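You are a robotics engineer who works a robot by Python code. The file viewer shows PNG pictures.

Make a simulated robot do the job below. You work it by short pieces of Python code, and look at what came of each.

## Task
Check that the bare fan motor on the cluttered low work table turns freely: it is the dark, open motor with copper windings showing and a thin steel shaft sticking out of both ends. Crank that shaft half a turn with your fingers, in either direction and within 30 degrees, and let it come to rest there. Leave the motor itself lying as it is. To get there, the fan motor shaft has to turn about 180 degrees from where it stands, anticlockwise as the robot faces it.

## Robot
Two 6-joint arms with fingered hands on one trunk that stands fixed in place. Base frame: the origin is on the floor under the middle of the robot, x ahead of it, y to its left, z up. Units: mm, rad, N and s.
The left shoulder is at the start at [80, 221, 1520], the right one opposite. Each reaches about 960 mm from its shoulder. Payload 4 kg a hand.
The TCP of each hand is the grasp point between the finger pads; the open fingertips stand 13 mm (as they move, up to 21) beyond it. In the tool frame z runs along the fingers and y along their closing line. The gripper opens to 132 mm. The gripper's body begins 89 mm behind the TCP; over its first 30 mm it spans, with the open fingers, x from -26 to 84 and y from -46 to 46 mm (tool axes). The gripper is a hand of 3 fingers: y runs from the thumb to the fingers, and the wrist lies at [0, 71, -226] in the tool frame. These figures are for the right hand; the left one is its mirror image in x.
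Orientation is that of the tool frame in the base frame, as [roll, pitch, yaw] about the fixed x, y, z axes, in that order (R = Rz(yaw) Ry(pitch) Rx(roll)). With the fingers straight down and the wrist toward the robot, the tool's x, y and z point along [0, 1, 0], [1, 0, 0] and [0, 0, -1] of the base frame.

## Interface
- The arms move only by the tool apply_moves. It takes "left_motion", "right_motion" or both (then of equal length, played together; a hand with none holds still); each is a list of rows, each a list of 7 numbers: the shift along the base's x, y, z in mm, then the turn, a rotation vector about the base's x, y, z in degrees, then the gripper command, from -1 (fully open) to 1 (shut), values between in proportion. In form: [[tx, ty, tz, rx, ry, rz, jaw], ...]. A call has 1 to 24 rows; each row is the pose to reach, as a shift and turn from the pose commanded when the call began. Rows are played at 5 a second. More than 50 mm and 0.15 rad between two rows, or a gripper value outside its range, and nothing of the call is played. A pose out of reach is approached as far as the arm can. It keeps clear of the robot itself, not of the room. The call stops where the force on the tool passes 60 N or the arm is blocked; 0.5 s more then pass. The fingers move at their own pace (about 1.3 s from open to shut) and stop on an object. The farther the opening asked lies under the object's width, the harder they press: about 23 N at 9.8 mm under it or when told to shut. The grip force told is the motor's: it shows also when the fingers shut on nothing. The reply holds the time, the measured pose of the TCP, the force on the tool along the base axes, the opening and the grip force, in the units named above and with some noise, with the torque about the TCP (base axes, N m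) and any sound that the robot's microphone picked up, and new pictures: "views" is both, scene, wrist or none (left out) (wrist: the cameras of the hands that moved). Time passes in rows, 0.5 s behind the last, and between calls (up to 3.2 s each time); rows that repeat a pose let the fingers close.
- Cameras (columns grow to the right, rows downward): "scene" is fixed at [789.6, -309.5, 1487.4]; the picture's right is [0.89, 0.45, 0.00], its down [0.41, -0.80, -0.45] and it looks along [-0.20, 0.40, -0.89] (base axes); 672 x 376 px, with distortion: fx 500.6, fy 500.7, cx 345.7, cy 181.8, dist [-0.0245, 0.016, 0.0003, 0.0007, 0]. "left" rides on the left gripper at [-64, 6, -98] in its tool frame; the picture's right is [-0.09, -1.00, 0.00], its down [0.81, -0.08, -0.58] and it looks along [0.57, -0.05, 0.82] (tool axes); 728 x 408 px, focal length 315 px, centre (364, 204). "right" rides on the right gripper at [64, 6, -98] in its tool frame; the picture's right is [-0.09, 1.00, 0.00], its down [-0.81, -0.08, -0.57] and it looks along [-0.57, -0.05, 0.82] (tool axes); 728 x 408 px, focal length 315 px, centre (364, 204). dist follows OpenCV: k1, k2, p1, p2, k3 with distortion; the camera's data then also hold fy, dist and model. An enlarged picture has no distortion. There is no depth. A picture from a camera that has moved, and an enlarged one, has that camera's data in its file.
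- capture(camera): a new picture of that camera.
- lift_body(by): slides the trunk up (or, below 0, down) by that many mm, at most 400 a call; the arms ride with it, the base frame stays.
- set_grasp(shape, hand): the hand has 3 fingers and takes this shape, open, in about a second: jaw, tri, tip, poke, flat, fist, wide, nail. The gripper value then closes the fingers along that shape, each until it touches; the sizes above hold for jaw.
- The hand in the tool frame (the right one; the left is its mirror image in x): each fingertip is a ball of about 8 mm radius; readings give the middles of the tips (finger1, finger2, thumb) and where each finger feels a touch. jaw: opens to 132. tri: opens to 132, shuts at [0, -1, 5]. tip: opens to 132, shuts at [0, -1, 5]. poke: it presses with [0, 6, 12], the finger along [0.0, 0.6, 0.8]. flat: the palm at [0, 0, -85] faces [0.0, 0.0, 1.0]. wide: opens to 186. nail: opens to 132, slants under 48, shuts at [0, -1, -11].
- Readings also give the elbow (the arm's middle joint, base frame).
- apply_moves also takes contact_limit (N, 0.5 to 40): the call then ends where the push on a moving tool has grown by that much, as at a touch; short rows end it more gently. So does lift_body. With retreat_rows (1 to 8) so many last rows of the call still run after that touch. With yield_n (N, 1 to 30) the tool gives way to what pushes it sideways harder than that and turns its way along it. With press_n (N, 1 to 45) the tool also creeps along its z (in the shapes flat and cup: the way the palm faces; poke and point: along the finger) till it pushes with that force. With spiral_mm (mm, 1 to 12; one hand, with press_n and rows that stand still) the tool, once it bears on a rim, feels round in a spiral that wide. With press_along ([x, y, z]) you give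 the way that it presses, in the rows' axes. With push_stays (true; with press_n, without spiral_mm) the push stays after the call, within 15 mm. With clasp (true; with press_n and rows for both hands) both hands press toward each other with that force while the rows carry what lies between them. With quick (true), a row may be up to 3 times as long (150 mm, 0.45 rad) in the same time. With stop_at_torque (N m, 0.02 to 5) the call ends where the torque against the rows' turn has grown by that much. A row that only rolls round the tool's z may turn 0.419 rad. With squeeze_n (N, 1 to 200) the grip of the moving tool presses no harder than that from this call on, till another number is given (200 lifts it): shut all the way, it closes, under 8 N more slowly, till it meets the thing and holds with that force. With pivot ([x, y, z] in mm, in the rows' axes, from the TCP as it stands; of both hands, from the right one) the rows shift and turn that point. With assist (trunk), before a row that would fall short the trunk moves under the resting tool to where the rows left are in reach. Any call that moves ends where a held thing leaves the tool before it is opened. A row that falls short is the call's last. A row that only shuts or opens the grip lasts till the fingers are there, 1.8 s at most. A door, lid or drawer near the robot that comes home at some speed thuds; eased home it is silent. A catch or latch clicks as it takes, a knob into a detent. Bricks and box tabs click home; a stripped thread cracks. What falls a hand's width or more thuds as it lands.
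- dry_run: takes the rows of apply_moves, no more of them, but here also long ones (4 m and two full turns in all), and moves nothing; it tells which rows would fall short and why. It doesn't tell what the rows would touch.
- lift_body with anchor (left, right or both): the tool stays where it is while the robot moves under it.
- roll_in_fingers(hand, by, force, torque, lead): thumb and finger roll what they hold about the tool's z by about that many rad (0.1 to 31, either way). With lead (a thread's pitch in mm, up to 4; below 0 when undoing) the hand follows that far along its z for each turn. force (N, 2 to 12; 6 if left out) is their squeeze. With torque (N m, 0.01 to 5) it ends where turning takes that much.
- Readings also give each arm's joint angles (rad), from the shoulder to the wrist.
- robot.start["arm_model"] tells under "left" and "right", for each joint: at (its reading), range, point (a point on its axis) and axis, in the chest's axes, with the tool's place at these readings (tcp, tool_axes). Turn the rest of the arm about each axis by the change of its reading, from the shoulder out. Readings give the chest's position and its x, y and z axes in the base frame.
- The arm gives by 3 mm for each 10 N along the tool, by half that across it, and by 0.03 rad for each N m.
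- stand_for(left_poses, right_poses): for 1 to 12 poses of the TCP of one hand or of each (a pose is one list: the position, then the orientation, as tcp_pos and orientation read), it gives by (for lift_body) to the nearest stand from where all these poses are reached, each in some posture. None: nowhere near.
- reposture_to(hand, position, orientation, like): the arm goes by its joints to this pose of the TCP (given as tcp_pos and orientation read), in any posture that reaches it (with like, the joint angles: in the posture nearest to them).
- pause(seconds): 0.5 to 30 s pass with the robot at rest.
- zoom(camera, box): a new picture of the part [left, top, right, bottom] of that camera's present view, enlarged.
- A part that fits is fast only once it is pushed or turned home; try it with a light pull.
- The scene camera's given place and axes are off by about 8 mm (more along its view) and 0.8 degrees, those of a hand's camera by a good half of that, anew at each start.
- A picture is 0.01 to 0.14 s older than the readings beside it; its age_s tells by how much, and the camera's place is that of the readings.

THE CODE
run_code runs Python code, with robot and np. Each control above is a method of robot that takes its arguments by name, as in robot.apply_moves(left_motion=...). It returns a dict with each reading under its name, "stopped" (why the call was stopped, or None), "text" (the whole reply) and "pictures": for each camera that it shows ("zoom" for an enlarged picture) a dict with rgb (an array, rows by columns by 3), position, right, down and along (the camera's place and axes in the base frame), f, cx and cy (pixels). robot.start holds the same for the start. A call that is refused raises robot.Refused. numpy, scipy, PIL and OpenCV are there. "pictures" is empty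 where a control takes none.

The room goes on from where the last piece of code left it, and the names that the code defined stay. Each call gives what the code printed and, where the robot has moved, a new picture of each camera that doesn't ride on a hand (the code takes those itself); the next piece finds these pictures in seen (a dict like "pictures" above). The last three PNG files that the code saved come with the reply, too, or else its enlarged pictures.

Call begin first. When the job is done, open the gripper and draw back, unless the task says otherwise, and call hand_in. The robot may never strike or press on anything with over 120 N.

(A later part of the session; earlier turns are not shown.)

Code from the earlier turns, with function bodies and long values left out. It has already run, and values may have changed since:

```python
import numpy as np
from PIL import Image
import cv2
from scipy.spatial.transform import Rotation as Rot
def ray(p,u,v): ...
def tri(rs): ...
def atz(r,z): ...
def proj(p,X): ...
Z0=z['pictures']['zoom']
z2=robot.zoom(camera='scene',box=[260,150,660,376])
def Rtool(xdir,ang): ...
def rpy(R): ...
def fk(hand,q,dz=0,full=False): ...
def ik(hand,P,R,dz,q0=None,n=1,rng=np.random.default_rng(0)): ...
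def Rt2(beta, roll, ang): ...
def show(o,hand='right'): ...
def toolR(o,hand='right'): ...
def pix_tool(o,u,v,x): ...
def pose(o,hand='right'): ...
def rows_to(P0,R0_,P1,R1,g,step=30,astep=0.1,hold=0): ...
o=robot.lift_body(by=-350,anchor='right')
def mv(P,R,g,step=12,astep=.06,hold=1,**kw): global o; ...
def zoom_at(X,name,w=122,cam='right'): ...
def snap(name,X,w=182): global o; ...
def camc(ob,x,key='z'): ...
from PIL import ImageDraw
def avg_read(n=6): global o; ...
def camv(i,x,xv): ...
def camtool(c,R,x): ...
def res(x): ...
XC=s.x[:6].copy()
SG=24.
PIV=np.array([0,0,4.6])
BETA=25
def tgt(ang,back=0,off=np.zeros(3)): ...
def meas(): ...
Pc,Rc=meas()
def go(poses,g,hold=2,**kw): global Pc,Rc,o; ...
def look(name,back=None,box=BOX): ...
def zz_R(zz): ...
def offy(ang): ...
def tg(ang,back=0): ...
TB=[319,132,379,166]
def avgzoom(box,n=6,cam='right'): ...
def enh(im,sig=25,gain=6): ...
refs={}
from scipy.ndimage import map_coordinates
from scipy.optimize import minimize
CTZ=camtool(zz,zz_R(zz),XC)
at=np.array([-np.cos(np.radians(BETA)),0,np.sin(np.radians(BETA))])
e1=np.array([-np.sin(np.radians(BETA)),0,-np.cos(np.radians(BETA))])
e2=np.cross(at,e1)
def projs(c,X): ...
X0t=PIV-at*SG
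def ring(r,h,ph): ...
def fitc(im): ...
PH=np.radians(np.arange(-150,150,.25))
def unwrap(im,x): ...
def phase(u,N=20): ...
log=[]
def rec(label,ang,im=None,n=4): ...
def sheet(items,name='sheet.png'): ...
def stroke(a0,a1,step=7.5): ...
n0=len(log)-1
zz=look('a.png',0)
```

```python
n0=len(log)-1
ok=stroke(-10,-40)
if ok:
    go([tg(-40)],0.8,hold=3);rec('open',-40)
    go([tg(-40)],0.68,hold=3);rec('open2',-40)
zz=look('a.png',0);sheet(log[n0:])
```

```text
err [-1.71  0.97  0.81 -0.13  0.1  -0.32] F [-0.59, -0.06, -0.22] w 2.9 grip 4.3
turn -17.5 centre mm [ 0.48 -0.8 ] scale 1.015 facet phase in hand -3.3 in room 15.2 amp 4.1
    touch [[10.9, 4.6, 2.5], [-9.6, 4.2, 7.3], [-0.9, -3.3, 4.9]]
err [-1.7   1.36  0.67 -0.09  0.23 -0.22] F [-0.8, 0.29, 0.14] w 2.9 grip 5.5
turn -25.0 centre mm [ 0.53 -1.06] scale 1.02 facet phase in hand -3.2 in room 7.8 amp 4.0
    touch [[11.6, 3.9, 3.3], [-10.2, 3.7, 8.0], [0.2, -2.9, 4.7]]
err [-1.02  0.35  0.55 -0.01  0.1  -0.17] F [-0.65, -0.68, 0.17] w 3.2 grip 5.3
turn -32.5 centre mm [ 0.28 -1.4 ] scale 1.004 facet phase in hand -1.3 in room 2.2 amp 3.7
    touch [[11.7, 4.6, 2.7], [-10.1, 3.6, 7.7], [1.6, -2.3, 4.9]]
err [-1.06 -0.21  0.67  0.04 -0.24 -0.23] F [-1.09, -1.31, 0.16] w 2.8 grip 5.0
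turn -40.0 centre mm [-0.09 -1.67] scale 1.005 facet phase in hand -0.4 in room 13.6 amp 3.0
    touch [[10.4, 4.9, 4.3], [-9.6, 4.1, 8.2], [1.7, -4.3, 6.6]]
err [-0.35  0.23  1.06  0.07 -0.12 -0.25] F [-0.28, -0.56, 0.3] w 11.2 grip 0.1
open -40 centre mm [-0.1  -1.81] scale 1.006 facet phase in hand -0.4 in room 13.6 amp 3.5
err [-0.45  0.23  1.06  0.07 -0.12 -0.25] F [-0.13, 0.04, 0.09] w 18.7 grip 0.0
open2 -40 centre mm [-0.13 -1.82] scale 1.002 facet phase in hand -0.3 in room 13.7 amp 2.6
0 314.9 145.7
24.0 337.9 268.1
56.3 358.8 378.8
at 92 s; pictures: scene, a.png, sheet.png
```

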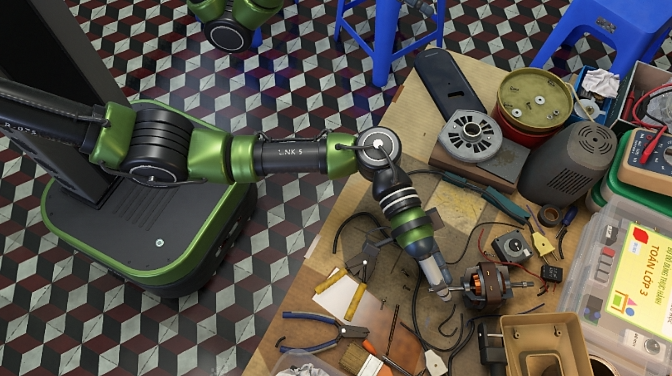

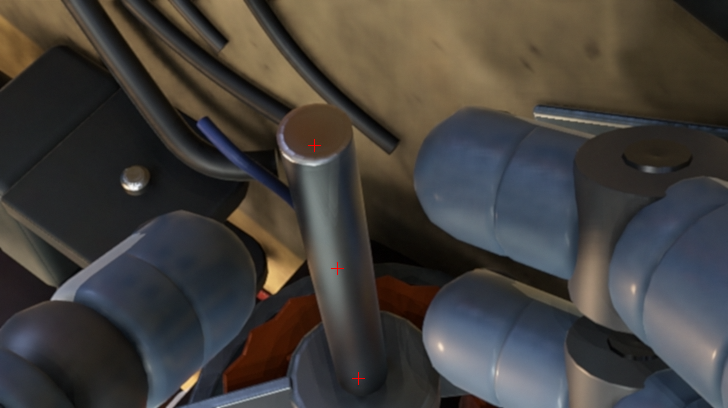

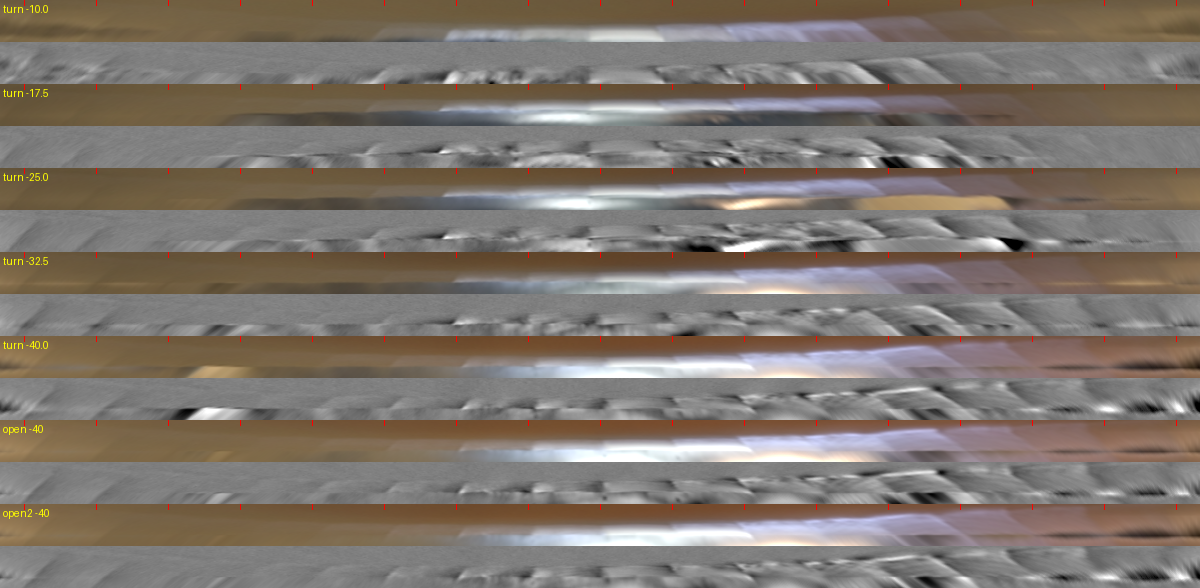

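```python
def back_and_grip(a0,a1):
    go([tg(t) for t in np.linspace(a0,a1,19)[1:]],0.68,contact_limit=3)
    if o['stopped']: return False
    rec('back',a1)
    go([tg(a1)],0.8,hold=1,squeeze_n=5)
    go([tg(a1)],1.0,hold=4,squeeze_n=5);rec('shut',a1);print('    touch',o.get('right_touch'))
    return not o['stopped']
n0=len(log)
ok=back_and_grip(-40,20)
if ok: ok=stroke(20,-40)
if ok:
    go([tg(-40)],0.8,hold=3);go([tg(-40)],0.68,hold=3);rec('open',-40)
zz=look('a.png',0);sheet(log[n0:])
```

```text
err [-0.73 -0.32 -0.22 -0.02  0.02 -0.16] F [0.05, 0.1, 0.16] w 18.8 grip 0.0
back 20 centre mm [ 0.63 -1.03] scale 1.019 facet phase in hand -4.9 in room 15.1 amp 3.1
err [-1.23  0.48  0.48 -0.02  0.02 -0.16] F [0.11, -0.36, -0.1] w 14.1 grip 0.0
err [-1.01  0.44  0.45 -0.12 -0.02 -0.15] F [0.22, -0.43, 0.28] w 4.4 grip 5.0
shut 20 centre mm [ 0.62 -0.63] scale 1.012 facet phase in hand -7.0 in room 13.0 amp 3.3
    touch [[9.3, 4.0, 2.9], [-9.5, 4.3, 7.4], [0.4, -3.7, 3.2]]
err [-0.5   0.39  0.86 -0.09  0.04 -0.22] F [-0.5, -0.66, 0.42] w 4.6 grip 5.2
turn 12.5 centre mm [ 0.95 -0.79] scale 1.017 facet phase in hand -7.0 in room 5.5 amp 3.6
    touch [[10.4, 5.4, 3.0], [-10.1, 4.7, 8.9], [0.0, -3.5, 4.1]]
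err [-2.19  0.55  0.7   0.07  0.14 -0.25] F [0.94, 0.62, -0.28] w 3.8 grip 5.1
turn 5.0 centre mm [ 0.79 -0.9 ] scale 1.031 facet phase in hand -2.1 in room 2.9 amp 2.7
    touch [[10.9, 4.3, 2.7], [-10.7, 5.1, 8.2], [0.5, -2.3, 4.6]]
err [-2.06  0.39  0.87 -0.08  0.08 -0.08] F [0.82, -0.07, 0.33] w 3.8 grip 5.0
turn -2.5 centre mm [ 0.74 -1.24] scale 1.013 facet phase in hand -3.3 in room 12.2 amp 2.3
    touch [[10.9, 4.7, 2.5], [-10.0, 4.4, 7.7], [0.1, -3.4, 5.3]]
err [-1.72  0.41  0.14 -0.02  0.08 -0.2 ] F [-0.18, -0.53, 0.27] w 3.8 grip 4.9
turn -10.0 centre mm [ 0.7  -1.34] scale 1.003 facet phase in hand -2.3 in room 5.7 amp 3.0
    touch [[10.4, 4.5, 2.7], [-9.8, 4.1, 7.5], [1.1, -2.0, 5.3]]
err [-1.76  1.29  0.9   0.1   0.06 -0.02] F [0.93, -0.37, 0.33] w 3.8 grip 4.9
turn -17.5 centre mm [ 1.05 -1.32] scale 1.014 facet phase in hand -1.3 in room 17.2 amp 2.8
    touch [[11.0, 4.8, 2.9], [-11.4, 4.2, 7.8], [0.7, -3.7, 4.2]]
err [-0.72  0.85  0.86 -0.01  0.14 -0.16] F [-0.49, 0.73, 0.37] w 3.9 grip 5.6
turn -25.0 centre mm [ 1.36 -1.16] scale 1.02 facet phase in hand -2.1 in room 8.9 amp 4.0
    touch [[10.4, 5.2, 3.2], [-10.3, 5.7, 8.3], [1.1, -3.1, 5.0]]
err [-0.64  0.24  1.49  0.03 -0.1  -0.16] F [-0.3, -1.22, 1.38] w 3.5 grip 4.7
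turn -32.5 centre mm [ 0.68 -1.4 ] scale 1.022 facet phase in hand -1.7 in room 1.8 amp 4.2
    touch [[10.7, 5.1, 2.9], [-10.3, 5.0, 8.7], [1.4, -3.3, 5.9]]
err [-1.53  0.31  1.49 -0.17 -0.12 -0.02] F [0.13, -1.24, 1.8] w 3.5 grip 4.8
turn -40.0 centre mm [ 0.73 -1.59] scale 1.013 facet phase in hand -1.8 in room 12.2 amp 2.5
    touch [[10.8, 5.0, 3.3], [-9.8, 4.1, 10.0], [0.9, -3.3, 6.1]]
err [-1.79  0.21 -0.14 -0.14  0.08 -0.13] F [-0.24, -0.21, 0.71] w 12.8 grip 0.0
err [-1.79  0.26 -0.14 -0.14  0.08 -0.13] F [-0.21, 0.43, -0.21] w 20.3 grip 0.0
open -40 centre mm [ 0.3  -1.27] scale 1.002 facet phase in hand -2.8 in room 11.2 amp 3.1
0 314.9 145.6
24.0 337.9 268.1
56.3 358.7 378.7
at 113 s; pictures: scene, a.png, sheet.png
```

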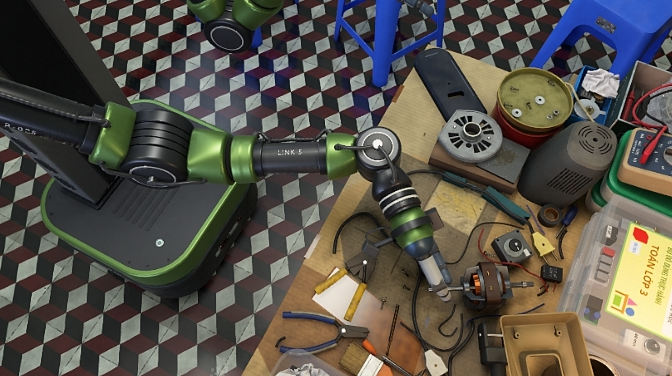

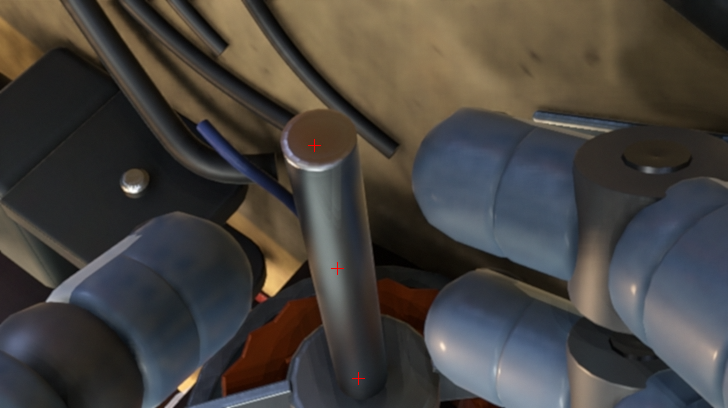

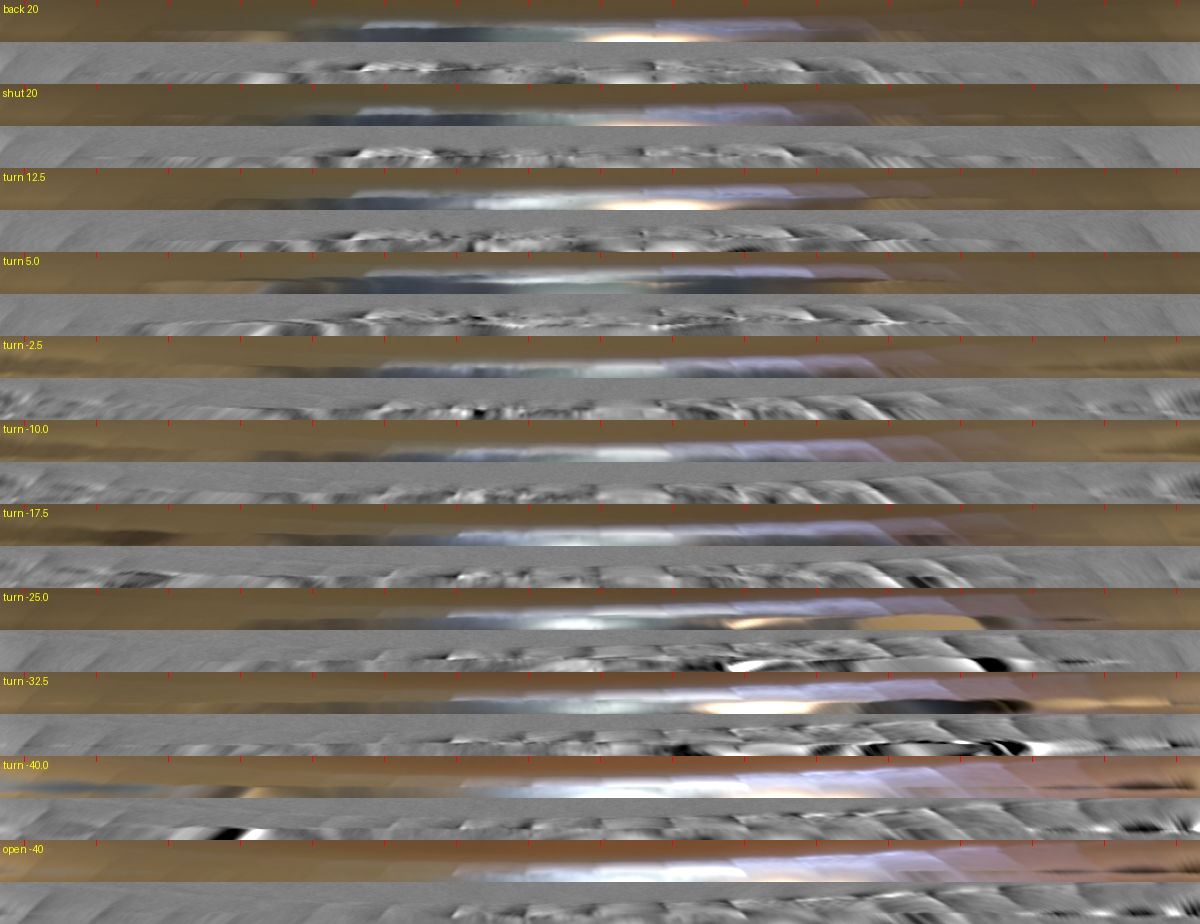

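```python
def rel(poses,g): return [list(map(float,np.r_[P-Pc,np.degrees(Rot.from_matrix(R@Rc.T).as_rotvec()),g])) for P,R in poses]
t=robot.dry_run(right_motion=rel([tg(t) for t in [-45]+list(np.linspace(-40,25,14))],0.68))['text'];print(t)
if 'every row' in t:
    n0=len(log)
    ok=back_and_grip(-40,25)
    if ok: ok=stroke(25,-45,7)
    if ok:
        go([tg(-45)],0.8,hold=3);rec('open',-45);go([tg(-45)],0.68,hold=3)
        go([tg(t) for t in (-43,-41,-40)],0.68,contact_limit=3);rec('open',-40)
    zz=look('a.png',0);sheet(log[n0:])
```

```text
every row is in reach
right fingertips at the last pose, as now bent (base frame): [[815.0, -44.0, 689.0], [836.0, -37.0, 698.0], [842.0, -71.0, 678.0]]
err [-1.04  1.25  0.26 -0.22  0.05 -0.38] F [-0.05, 0.03, 0.11] w 20.3 grip 0.1
back 25 centre mm [ 0.39 -1.02] scale 1.009 facet phase in hand 6.2 in room 13.2 amp 3.7
err [-1.04  1.35  0.26 -0.22  0.05 -0.38] F [-0.17, 0.4, 0.04] w 12.7 grip 0.0
err [-0.94  1.3   0.21 -0.22  0.05 -0.38] F [0.15, -0.28, 0.11] w 2.8 grip 5.2
shut 25 centre mm [ 0.42 -0.98] scale 1.01 facet phase in hand 6.4 in room 13.4 amp 2.6
    touch [[9.8, 4.0, 2.7], [-9.8, 3.9, 7.8], [1.4, -3.1, 5.3]]
err [-1.26  0.98  0.84 -0.1  -0.12 -0.28] F [-0.32, 0.38, -0.22] w 2.4 grip 5.3
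turn 18.0 centre mm [ 0.78 -1.16] scale 1.011 facet phase in hand 8.2 in room 8.2 amp 3.0
    touch [[10.4, 6.0, 2.4], [-10.8, 3.9, 8.1], [0.2, -3.4, 5.6]]
err [-1.87  0.45 -0.14  0.09 -0.04 -0.21] F [-1.03, -0.48, 0.09] w 2.4 grip 4.9
turn 11.0 centre mm [ 0.77 -1.27] scale 1.023 facet phase in hand 8.0 in room 1.0 amp 2.6
    touch [[10.0, 5.4, 3.3], [-9.6, 4.2, 8.2], [0.0, -3.2, 5.4]]
err [-1.43  0.37  0.24 -0.1  -0.3  -0.19] F [0.6, 1.06, -0.28] w 2.9 grip 4.9
turn 4.0 centre mm [ 0.8  -1.06] scale 1.013 facet phase in hand -7.9 in room 14.1 amp 3.1
    touch [[10.3, 4.9, 2.5], [-9.6, 3.6, 7.2], [-0.1, -2.7, 4.9]]
err [-1.54  0.84  0.28 -0.31  0.13 -0.34] F [0.44, -0.53, -0.13] w 2.7 grip 4.9
turn -3.0 centre mm [ 0.54 -1.58] scale 1.016 facet phase in hand -7.8 in room 7.2 amp 3.4
    touch [[10.2, 4.8, 3.4], [-10.1, 4.3, 8.2], [-0.4, -2.6, 5.7]]
err [-1.29 -0.11  1.23 -0.35 -0.08 -0.19] F [1.43, -0.42, 0.02] w 2.7 grip 4.6
turn -10.0 centre mm [ 0.67 -1.32] scale 1.003 facet phase in hand -8.6 in room 17.4 amp 2.3
    touch [[10.1, 5.4, 3.1], [-11.1, 4.0, 8.4], [0.1, -2.8, 5.3]]
err [-0.68 -0.05  0.31 -0.13 -0.02 -0.36] F [0.5, -0.1, -0.38] w 2.9 grip 5.0
turn -17.0 centre mm [ 0.7 -1.3] scale 1.031 facet phase in hand -7.2 in room 11.8 amp 4.1
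    touch [[9.8, 5.5, 3.1], [-10.0, 4.4, 7.5], [-0.9, -3.0, 5.4]]
err [-0.34  0.64  0.83 -0.33 -0.18 -0.23] F [-0.36, -0.52, 0.07] w 2.9 grip 4.2
turn -24.0 centre mm [ 0.68 -1.35] scale 1.029 facet phase in hand -7.8 in room 4.2 amp 3.8
    touch [[9.5, 5.9, 3.1], [-10.1, 4.3, 8.5], [-0.5, -3.7, 4.2]]
err [-1.18  0.22  0.41 -0.31 -0.15 -0.33] F [0.71, -0.53, 1.71] w 2.9 grip 5.0
turn -31.0 centre mm [ 0.45 -1.24] scale 1.008 facet phase in hand -8.9 in room 14.1 amp 2.8
    touch [[9.8, 4.7, 2.9], [-10.1, 4.3, 8.6], [0.0, -3.5, 4.7]]
err [-1.87  0.72  0.98 -0.17 -0.22 -0.3 ] F [0.06, -1.9, 1.86] w 2.9 grip 5.1
turn -38.0 centre mm [ 0.34 -1.36] scale 1.027 facet phase in hand -7.0 in room 9.0 amp 3.2
    touch [[9.9, 3.2, 2.7], [-9.7, 3.9, 8.0], [0.3, -2.3, 4.4]]
err [-2.09  1.52  0.67 -0.23  0.13 -0.04] F [-0.47, 0.25, 1.29] w 2.6 grip 4.7
turn -45.0 centre mm [ 0.54 -1.38] scale 1.018 facet phase in hand -8.4 in room 0.6 amp 3.7
    touch [[11.4, 5.6, 2.9], [-9.5, 3.4, 8.0], [-0.2, -3.1, 4.7]]
err [-1.94  1.47  0.67 -0.23  0.13 -0.04] F [-0.29, -0.01, 0.27] w 12.7 grip 0.1
open -45 centre mm [ 0.64 -1.34] scale 1.024 facet phase in hand -8.0 in room 1.0 amp 4.6
err [-1.99  1.47  0.62 -0.23  0.13 -0.04] F [0.24, 0.33, -0.02] w 20.4 grip 0.0
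err [-2.    1.34  0.15 -0.01 -0.12 -0.27] F [0.02, 0.55, -0.59] w 20.4 grip 0.0
open -40 centre mm [ 0.48 -1.35] scale 1.018 facet phase in hand 4.9 in room 0.9 amp 2.9
0 314.8 145.7
24.0 337.8 268.1
56.3 358.7 378.8
at 137 s; pictures: scene, a.png, sheet.png
```

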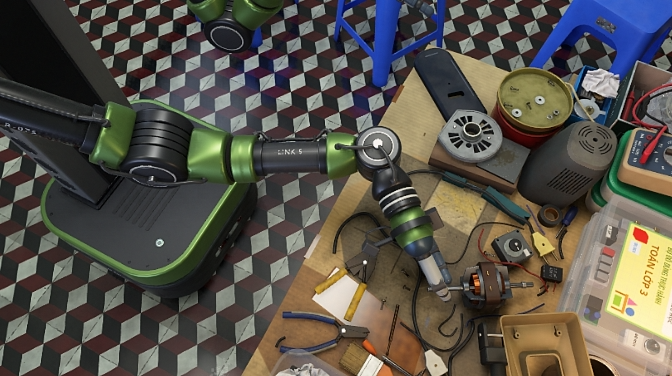

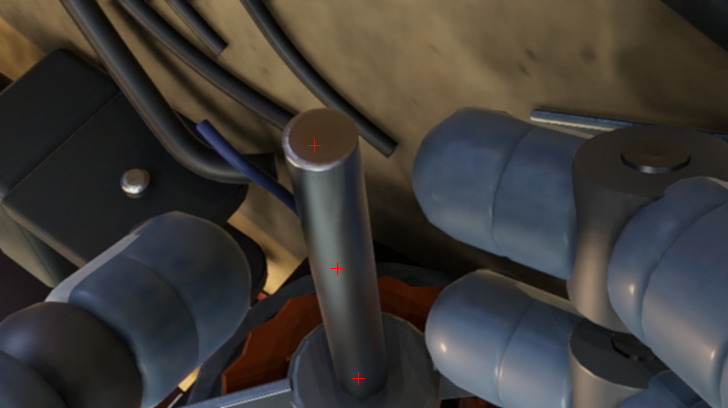

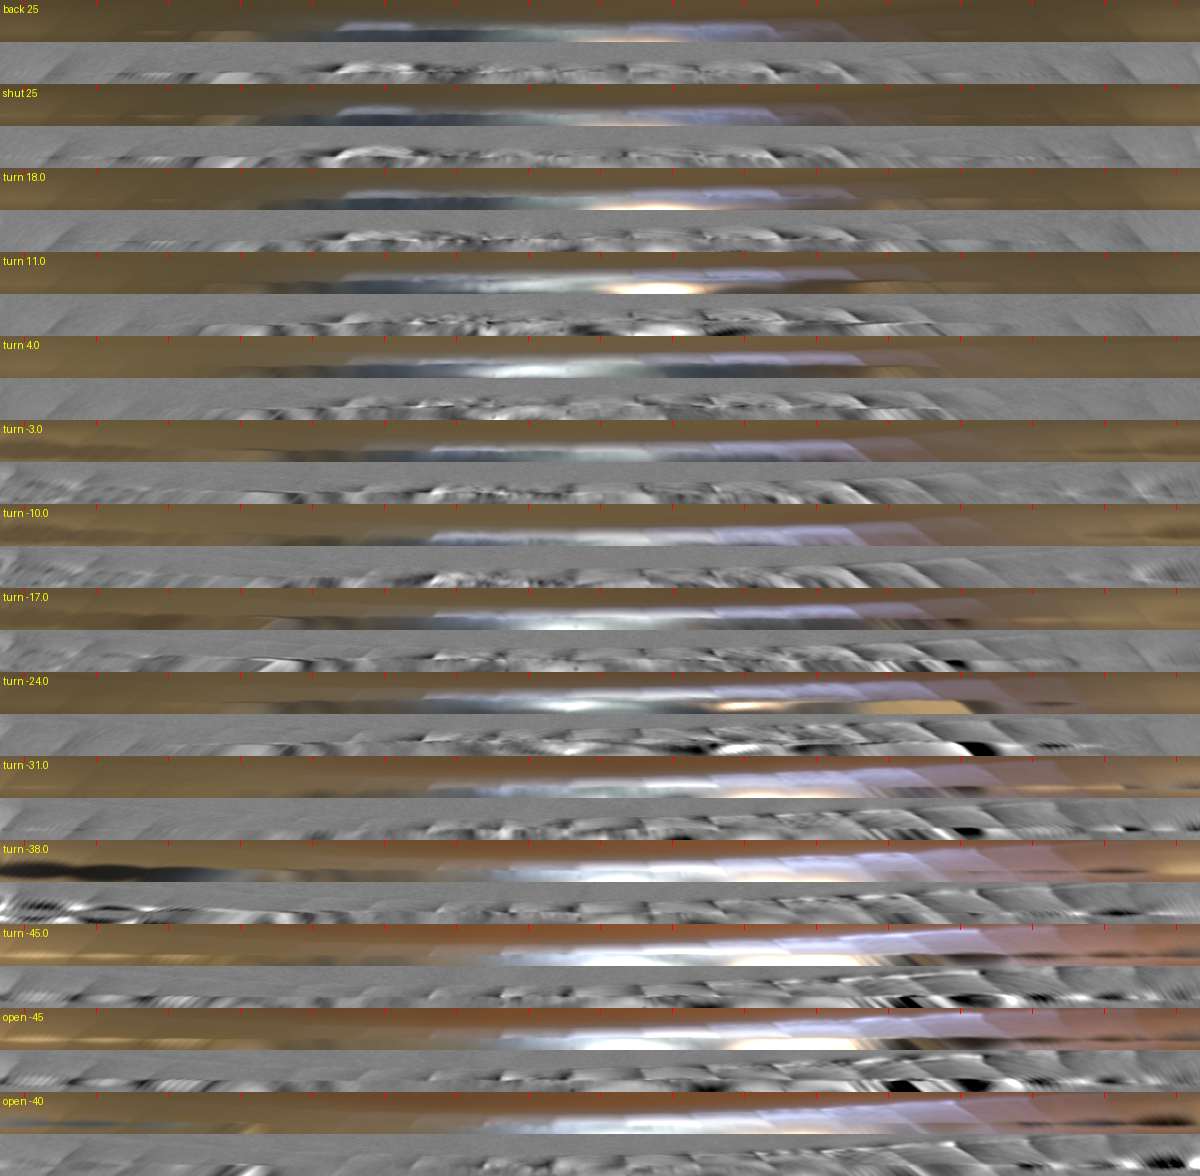

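```python
o=robot.pause(seconds=3);rec('rest',-40)
go([tg(-40)],0.5,hold=2)
go([tg(t) for t in np.linspace(-40,-10,11)[1:]],0.5,contact_limit=3);rec('rest',-10)
go([tg(-10,b) for b in (5,10,18,28,40,55,70)],0.5)
P1,R1=tg(-10,70)
P2=np.array([700,-120,860.])
go([(P1+(P2-P1)*k/10,R1) for k in range(1,11)],0.5)
go([(P2,R1)],-1,hold=3,squeeze_n=200)
print(o['right_grip_width'],o['right_joint angles'])
S_after=robot.zoom(camera='scene',box=[410,235,560,335])['pictures']['zoom']['rgb']
Image.fromarray(np.vstack([Z0['rgb'],S_after])).save('cmp.png')
S2=robot.zoom(camera='scene',box=[260,150,660,376])['pictures']['zoom']['rgb']
Image.fromarray(np.vstack([z2['pictures']['zoom']['rgb'],S2])).save('cmp2.png')
```

```text
rest -40 centre mm [ 0.42 -1.27] scale 1.018 facet phase in hand 5.0 in room 1.0 amp 2.6
err [-2.01  1.16  0.12 -0.08 -0.2  -0.42] F [0.16, 0.27, 0.11] w 31.9 grip 0.0
err [-1.07  0.64  0.45 -0.14 -0.21 -0.2 ] F [-0.11, -0.15, -0.14] w 32.0 grip 0.0
rest -10 centre mm [ 0.76 -1.87] scale 1.012 facet phase in hand -6.3 in room 1.7 amp 3.1
err [-1.61 -0.78  0.12 -0.14 -0.21 -0.2 ] F [-0.67, -0.17, 0.16] w 32.0 grip 0.0
err [-2.65 -1.02  2.04 -0.14 -0.21 -0.2 ] F [-0.64, -0.03, 0.17] w 32.0 grip 0.2
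err [-2.45 -0.67  2.14 -0.14 -0.21 -0.2 ] F [0.01, -0.02, 0.02] w 130.0 grip 0.1
130.0 [-0.295, 0.717, 0.0, 1.82, -0.747, -1.763, -2.117]
at 150 s; pictures: scene, cmp.png, cmp2.png
```

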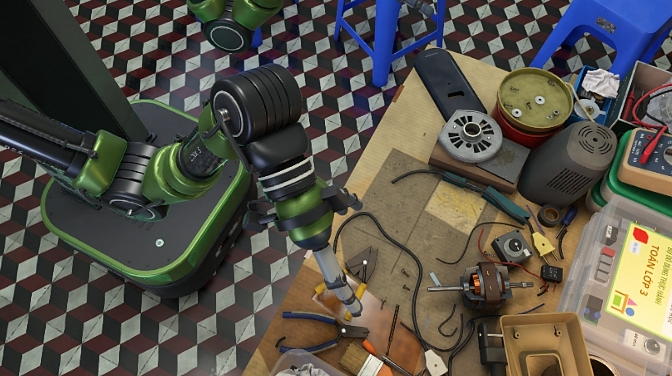

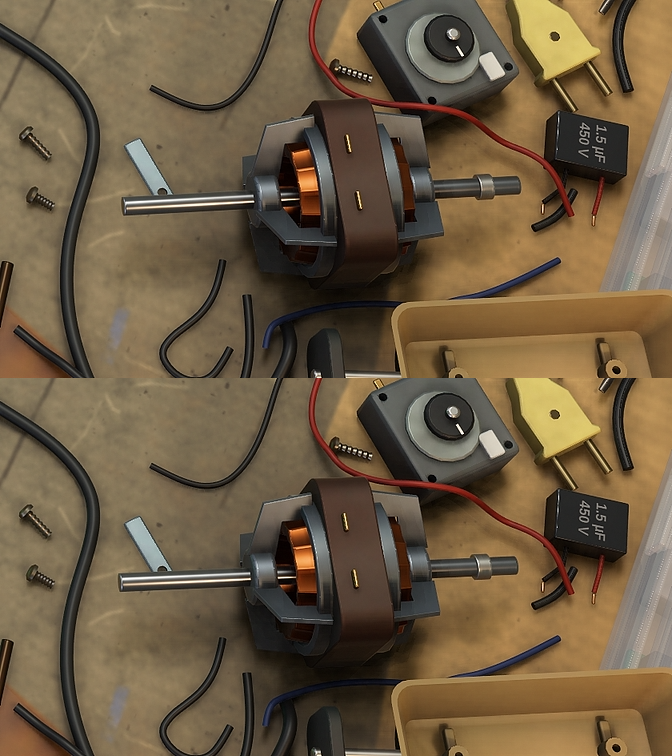

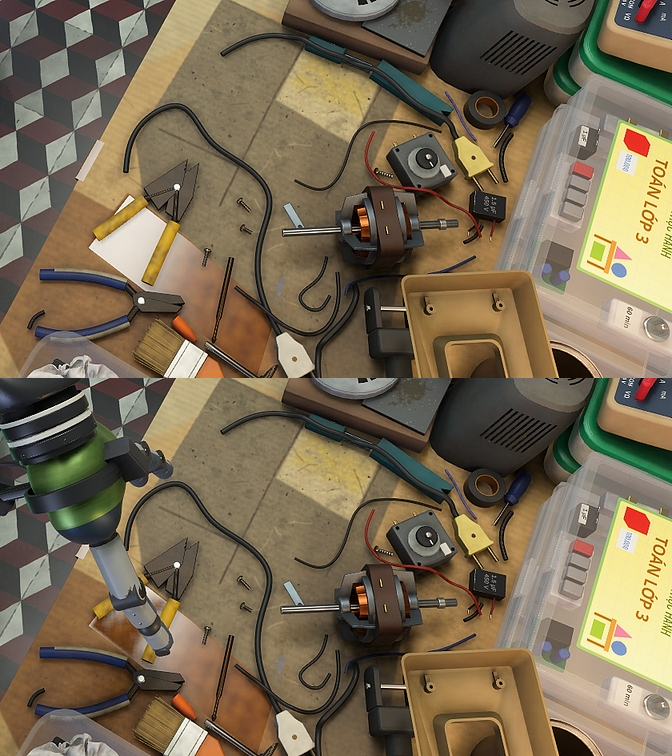

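Request:
hand_in()

```text
Handed in.
```

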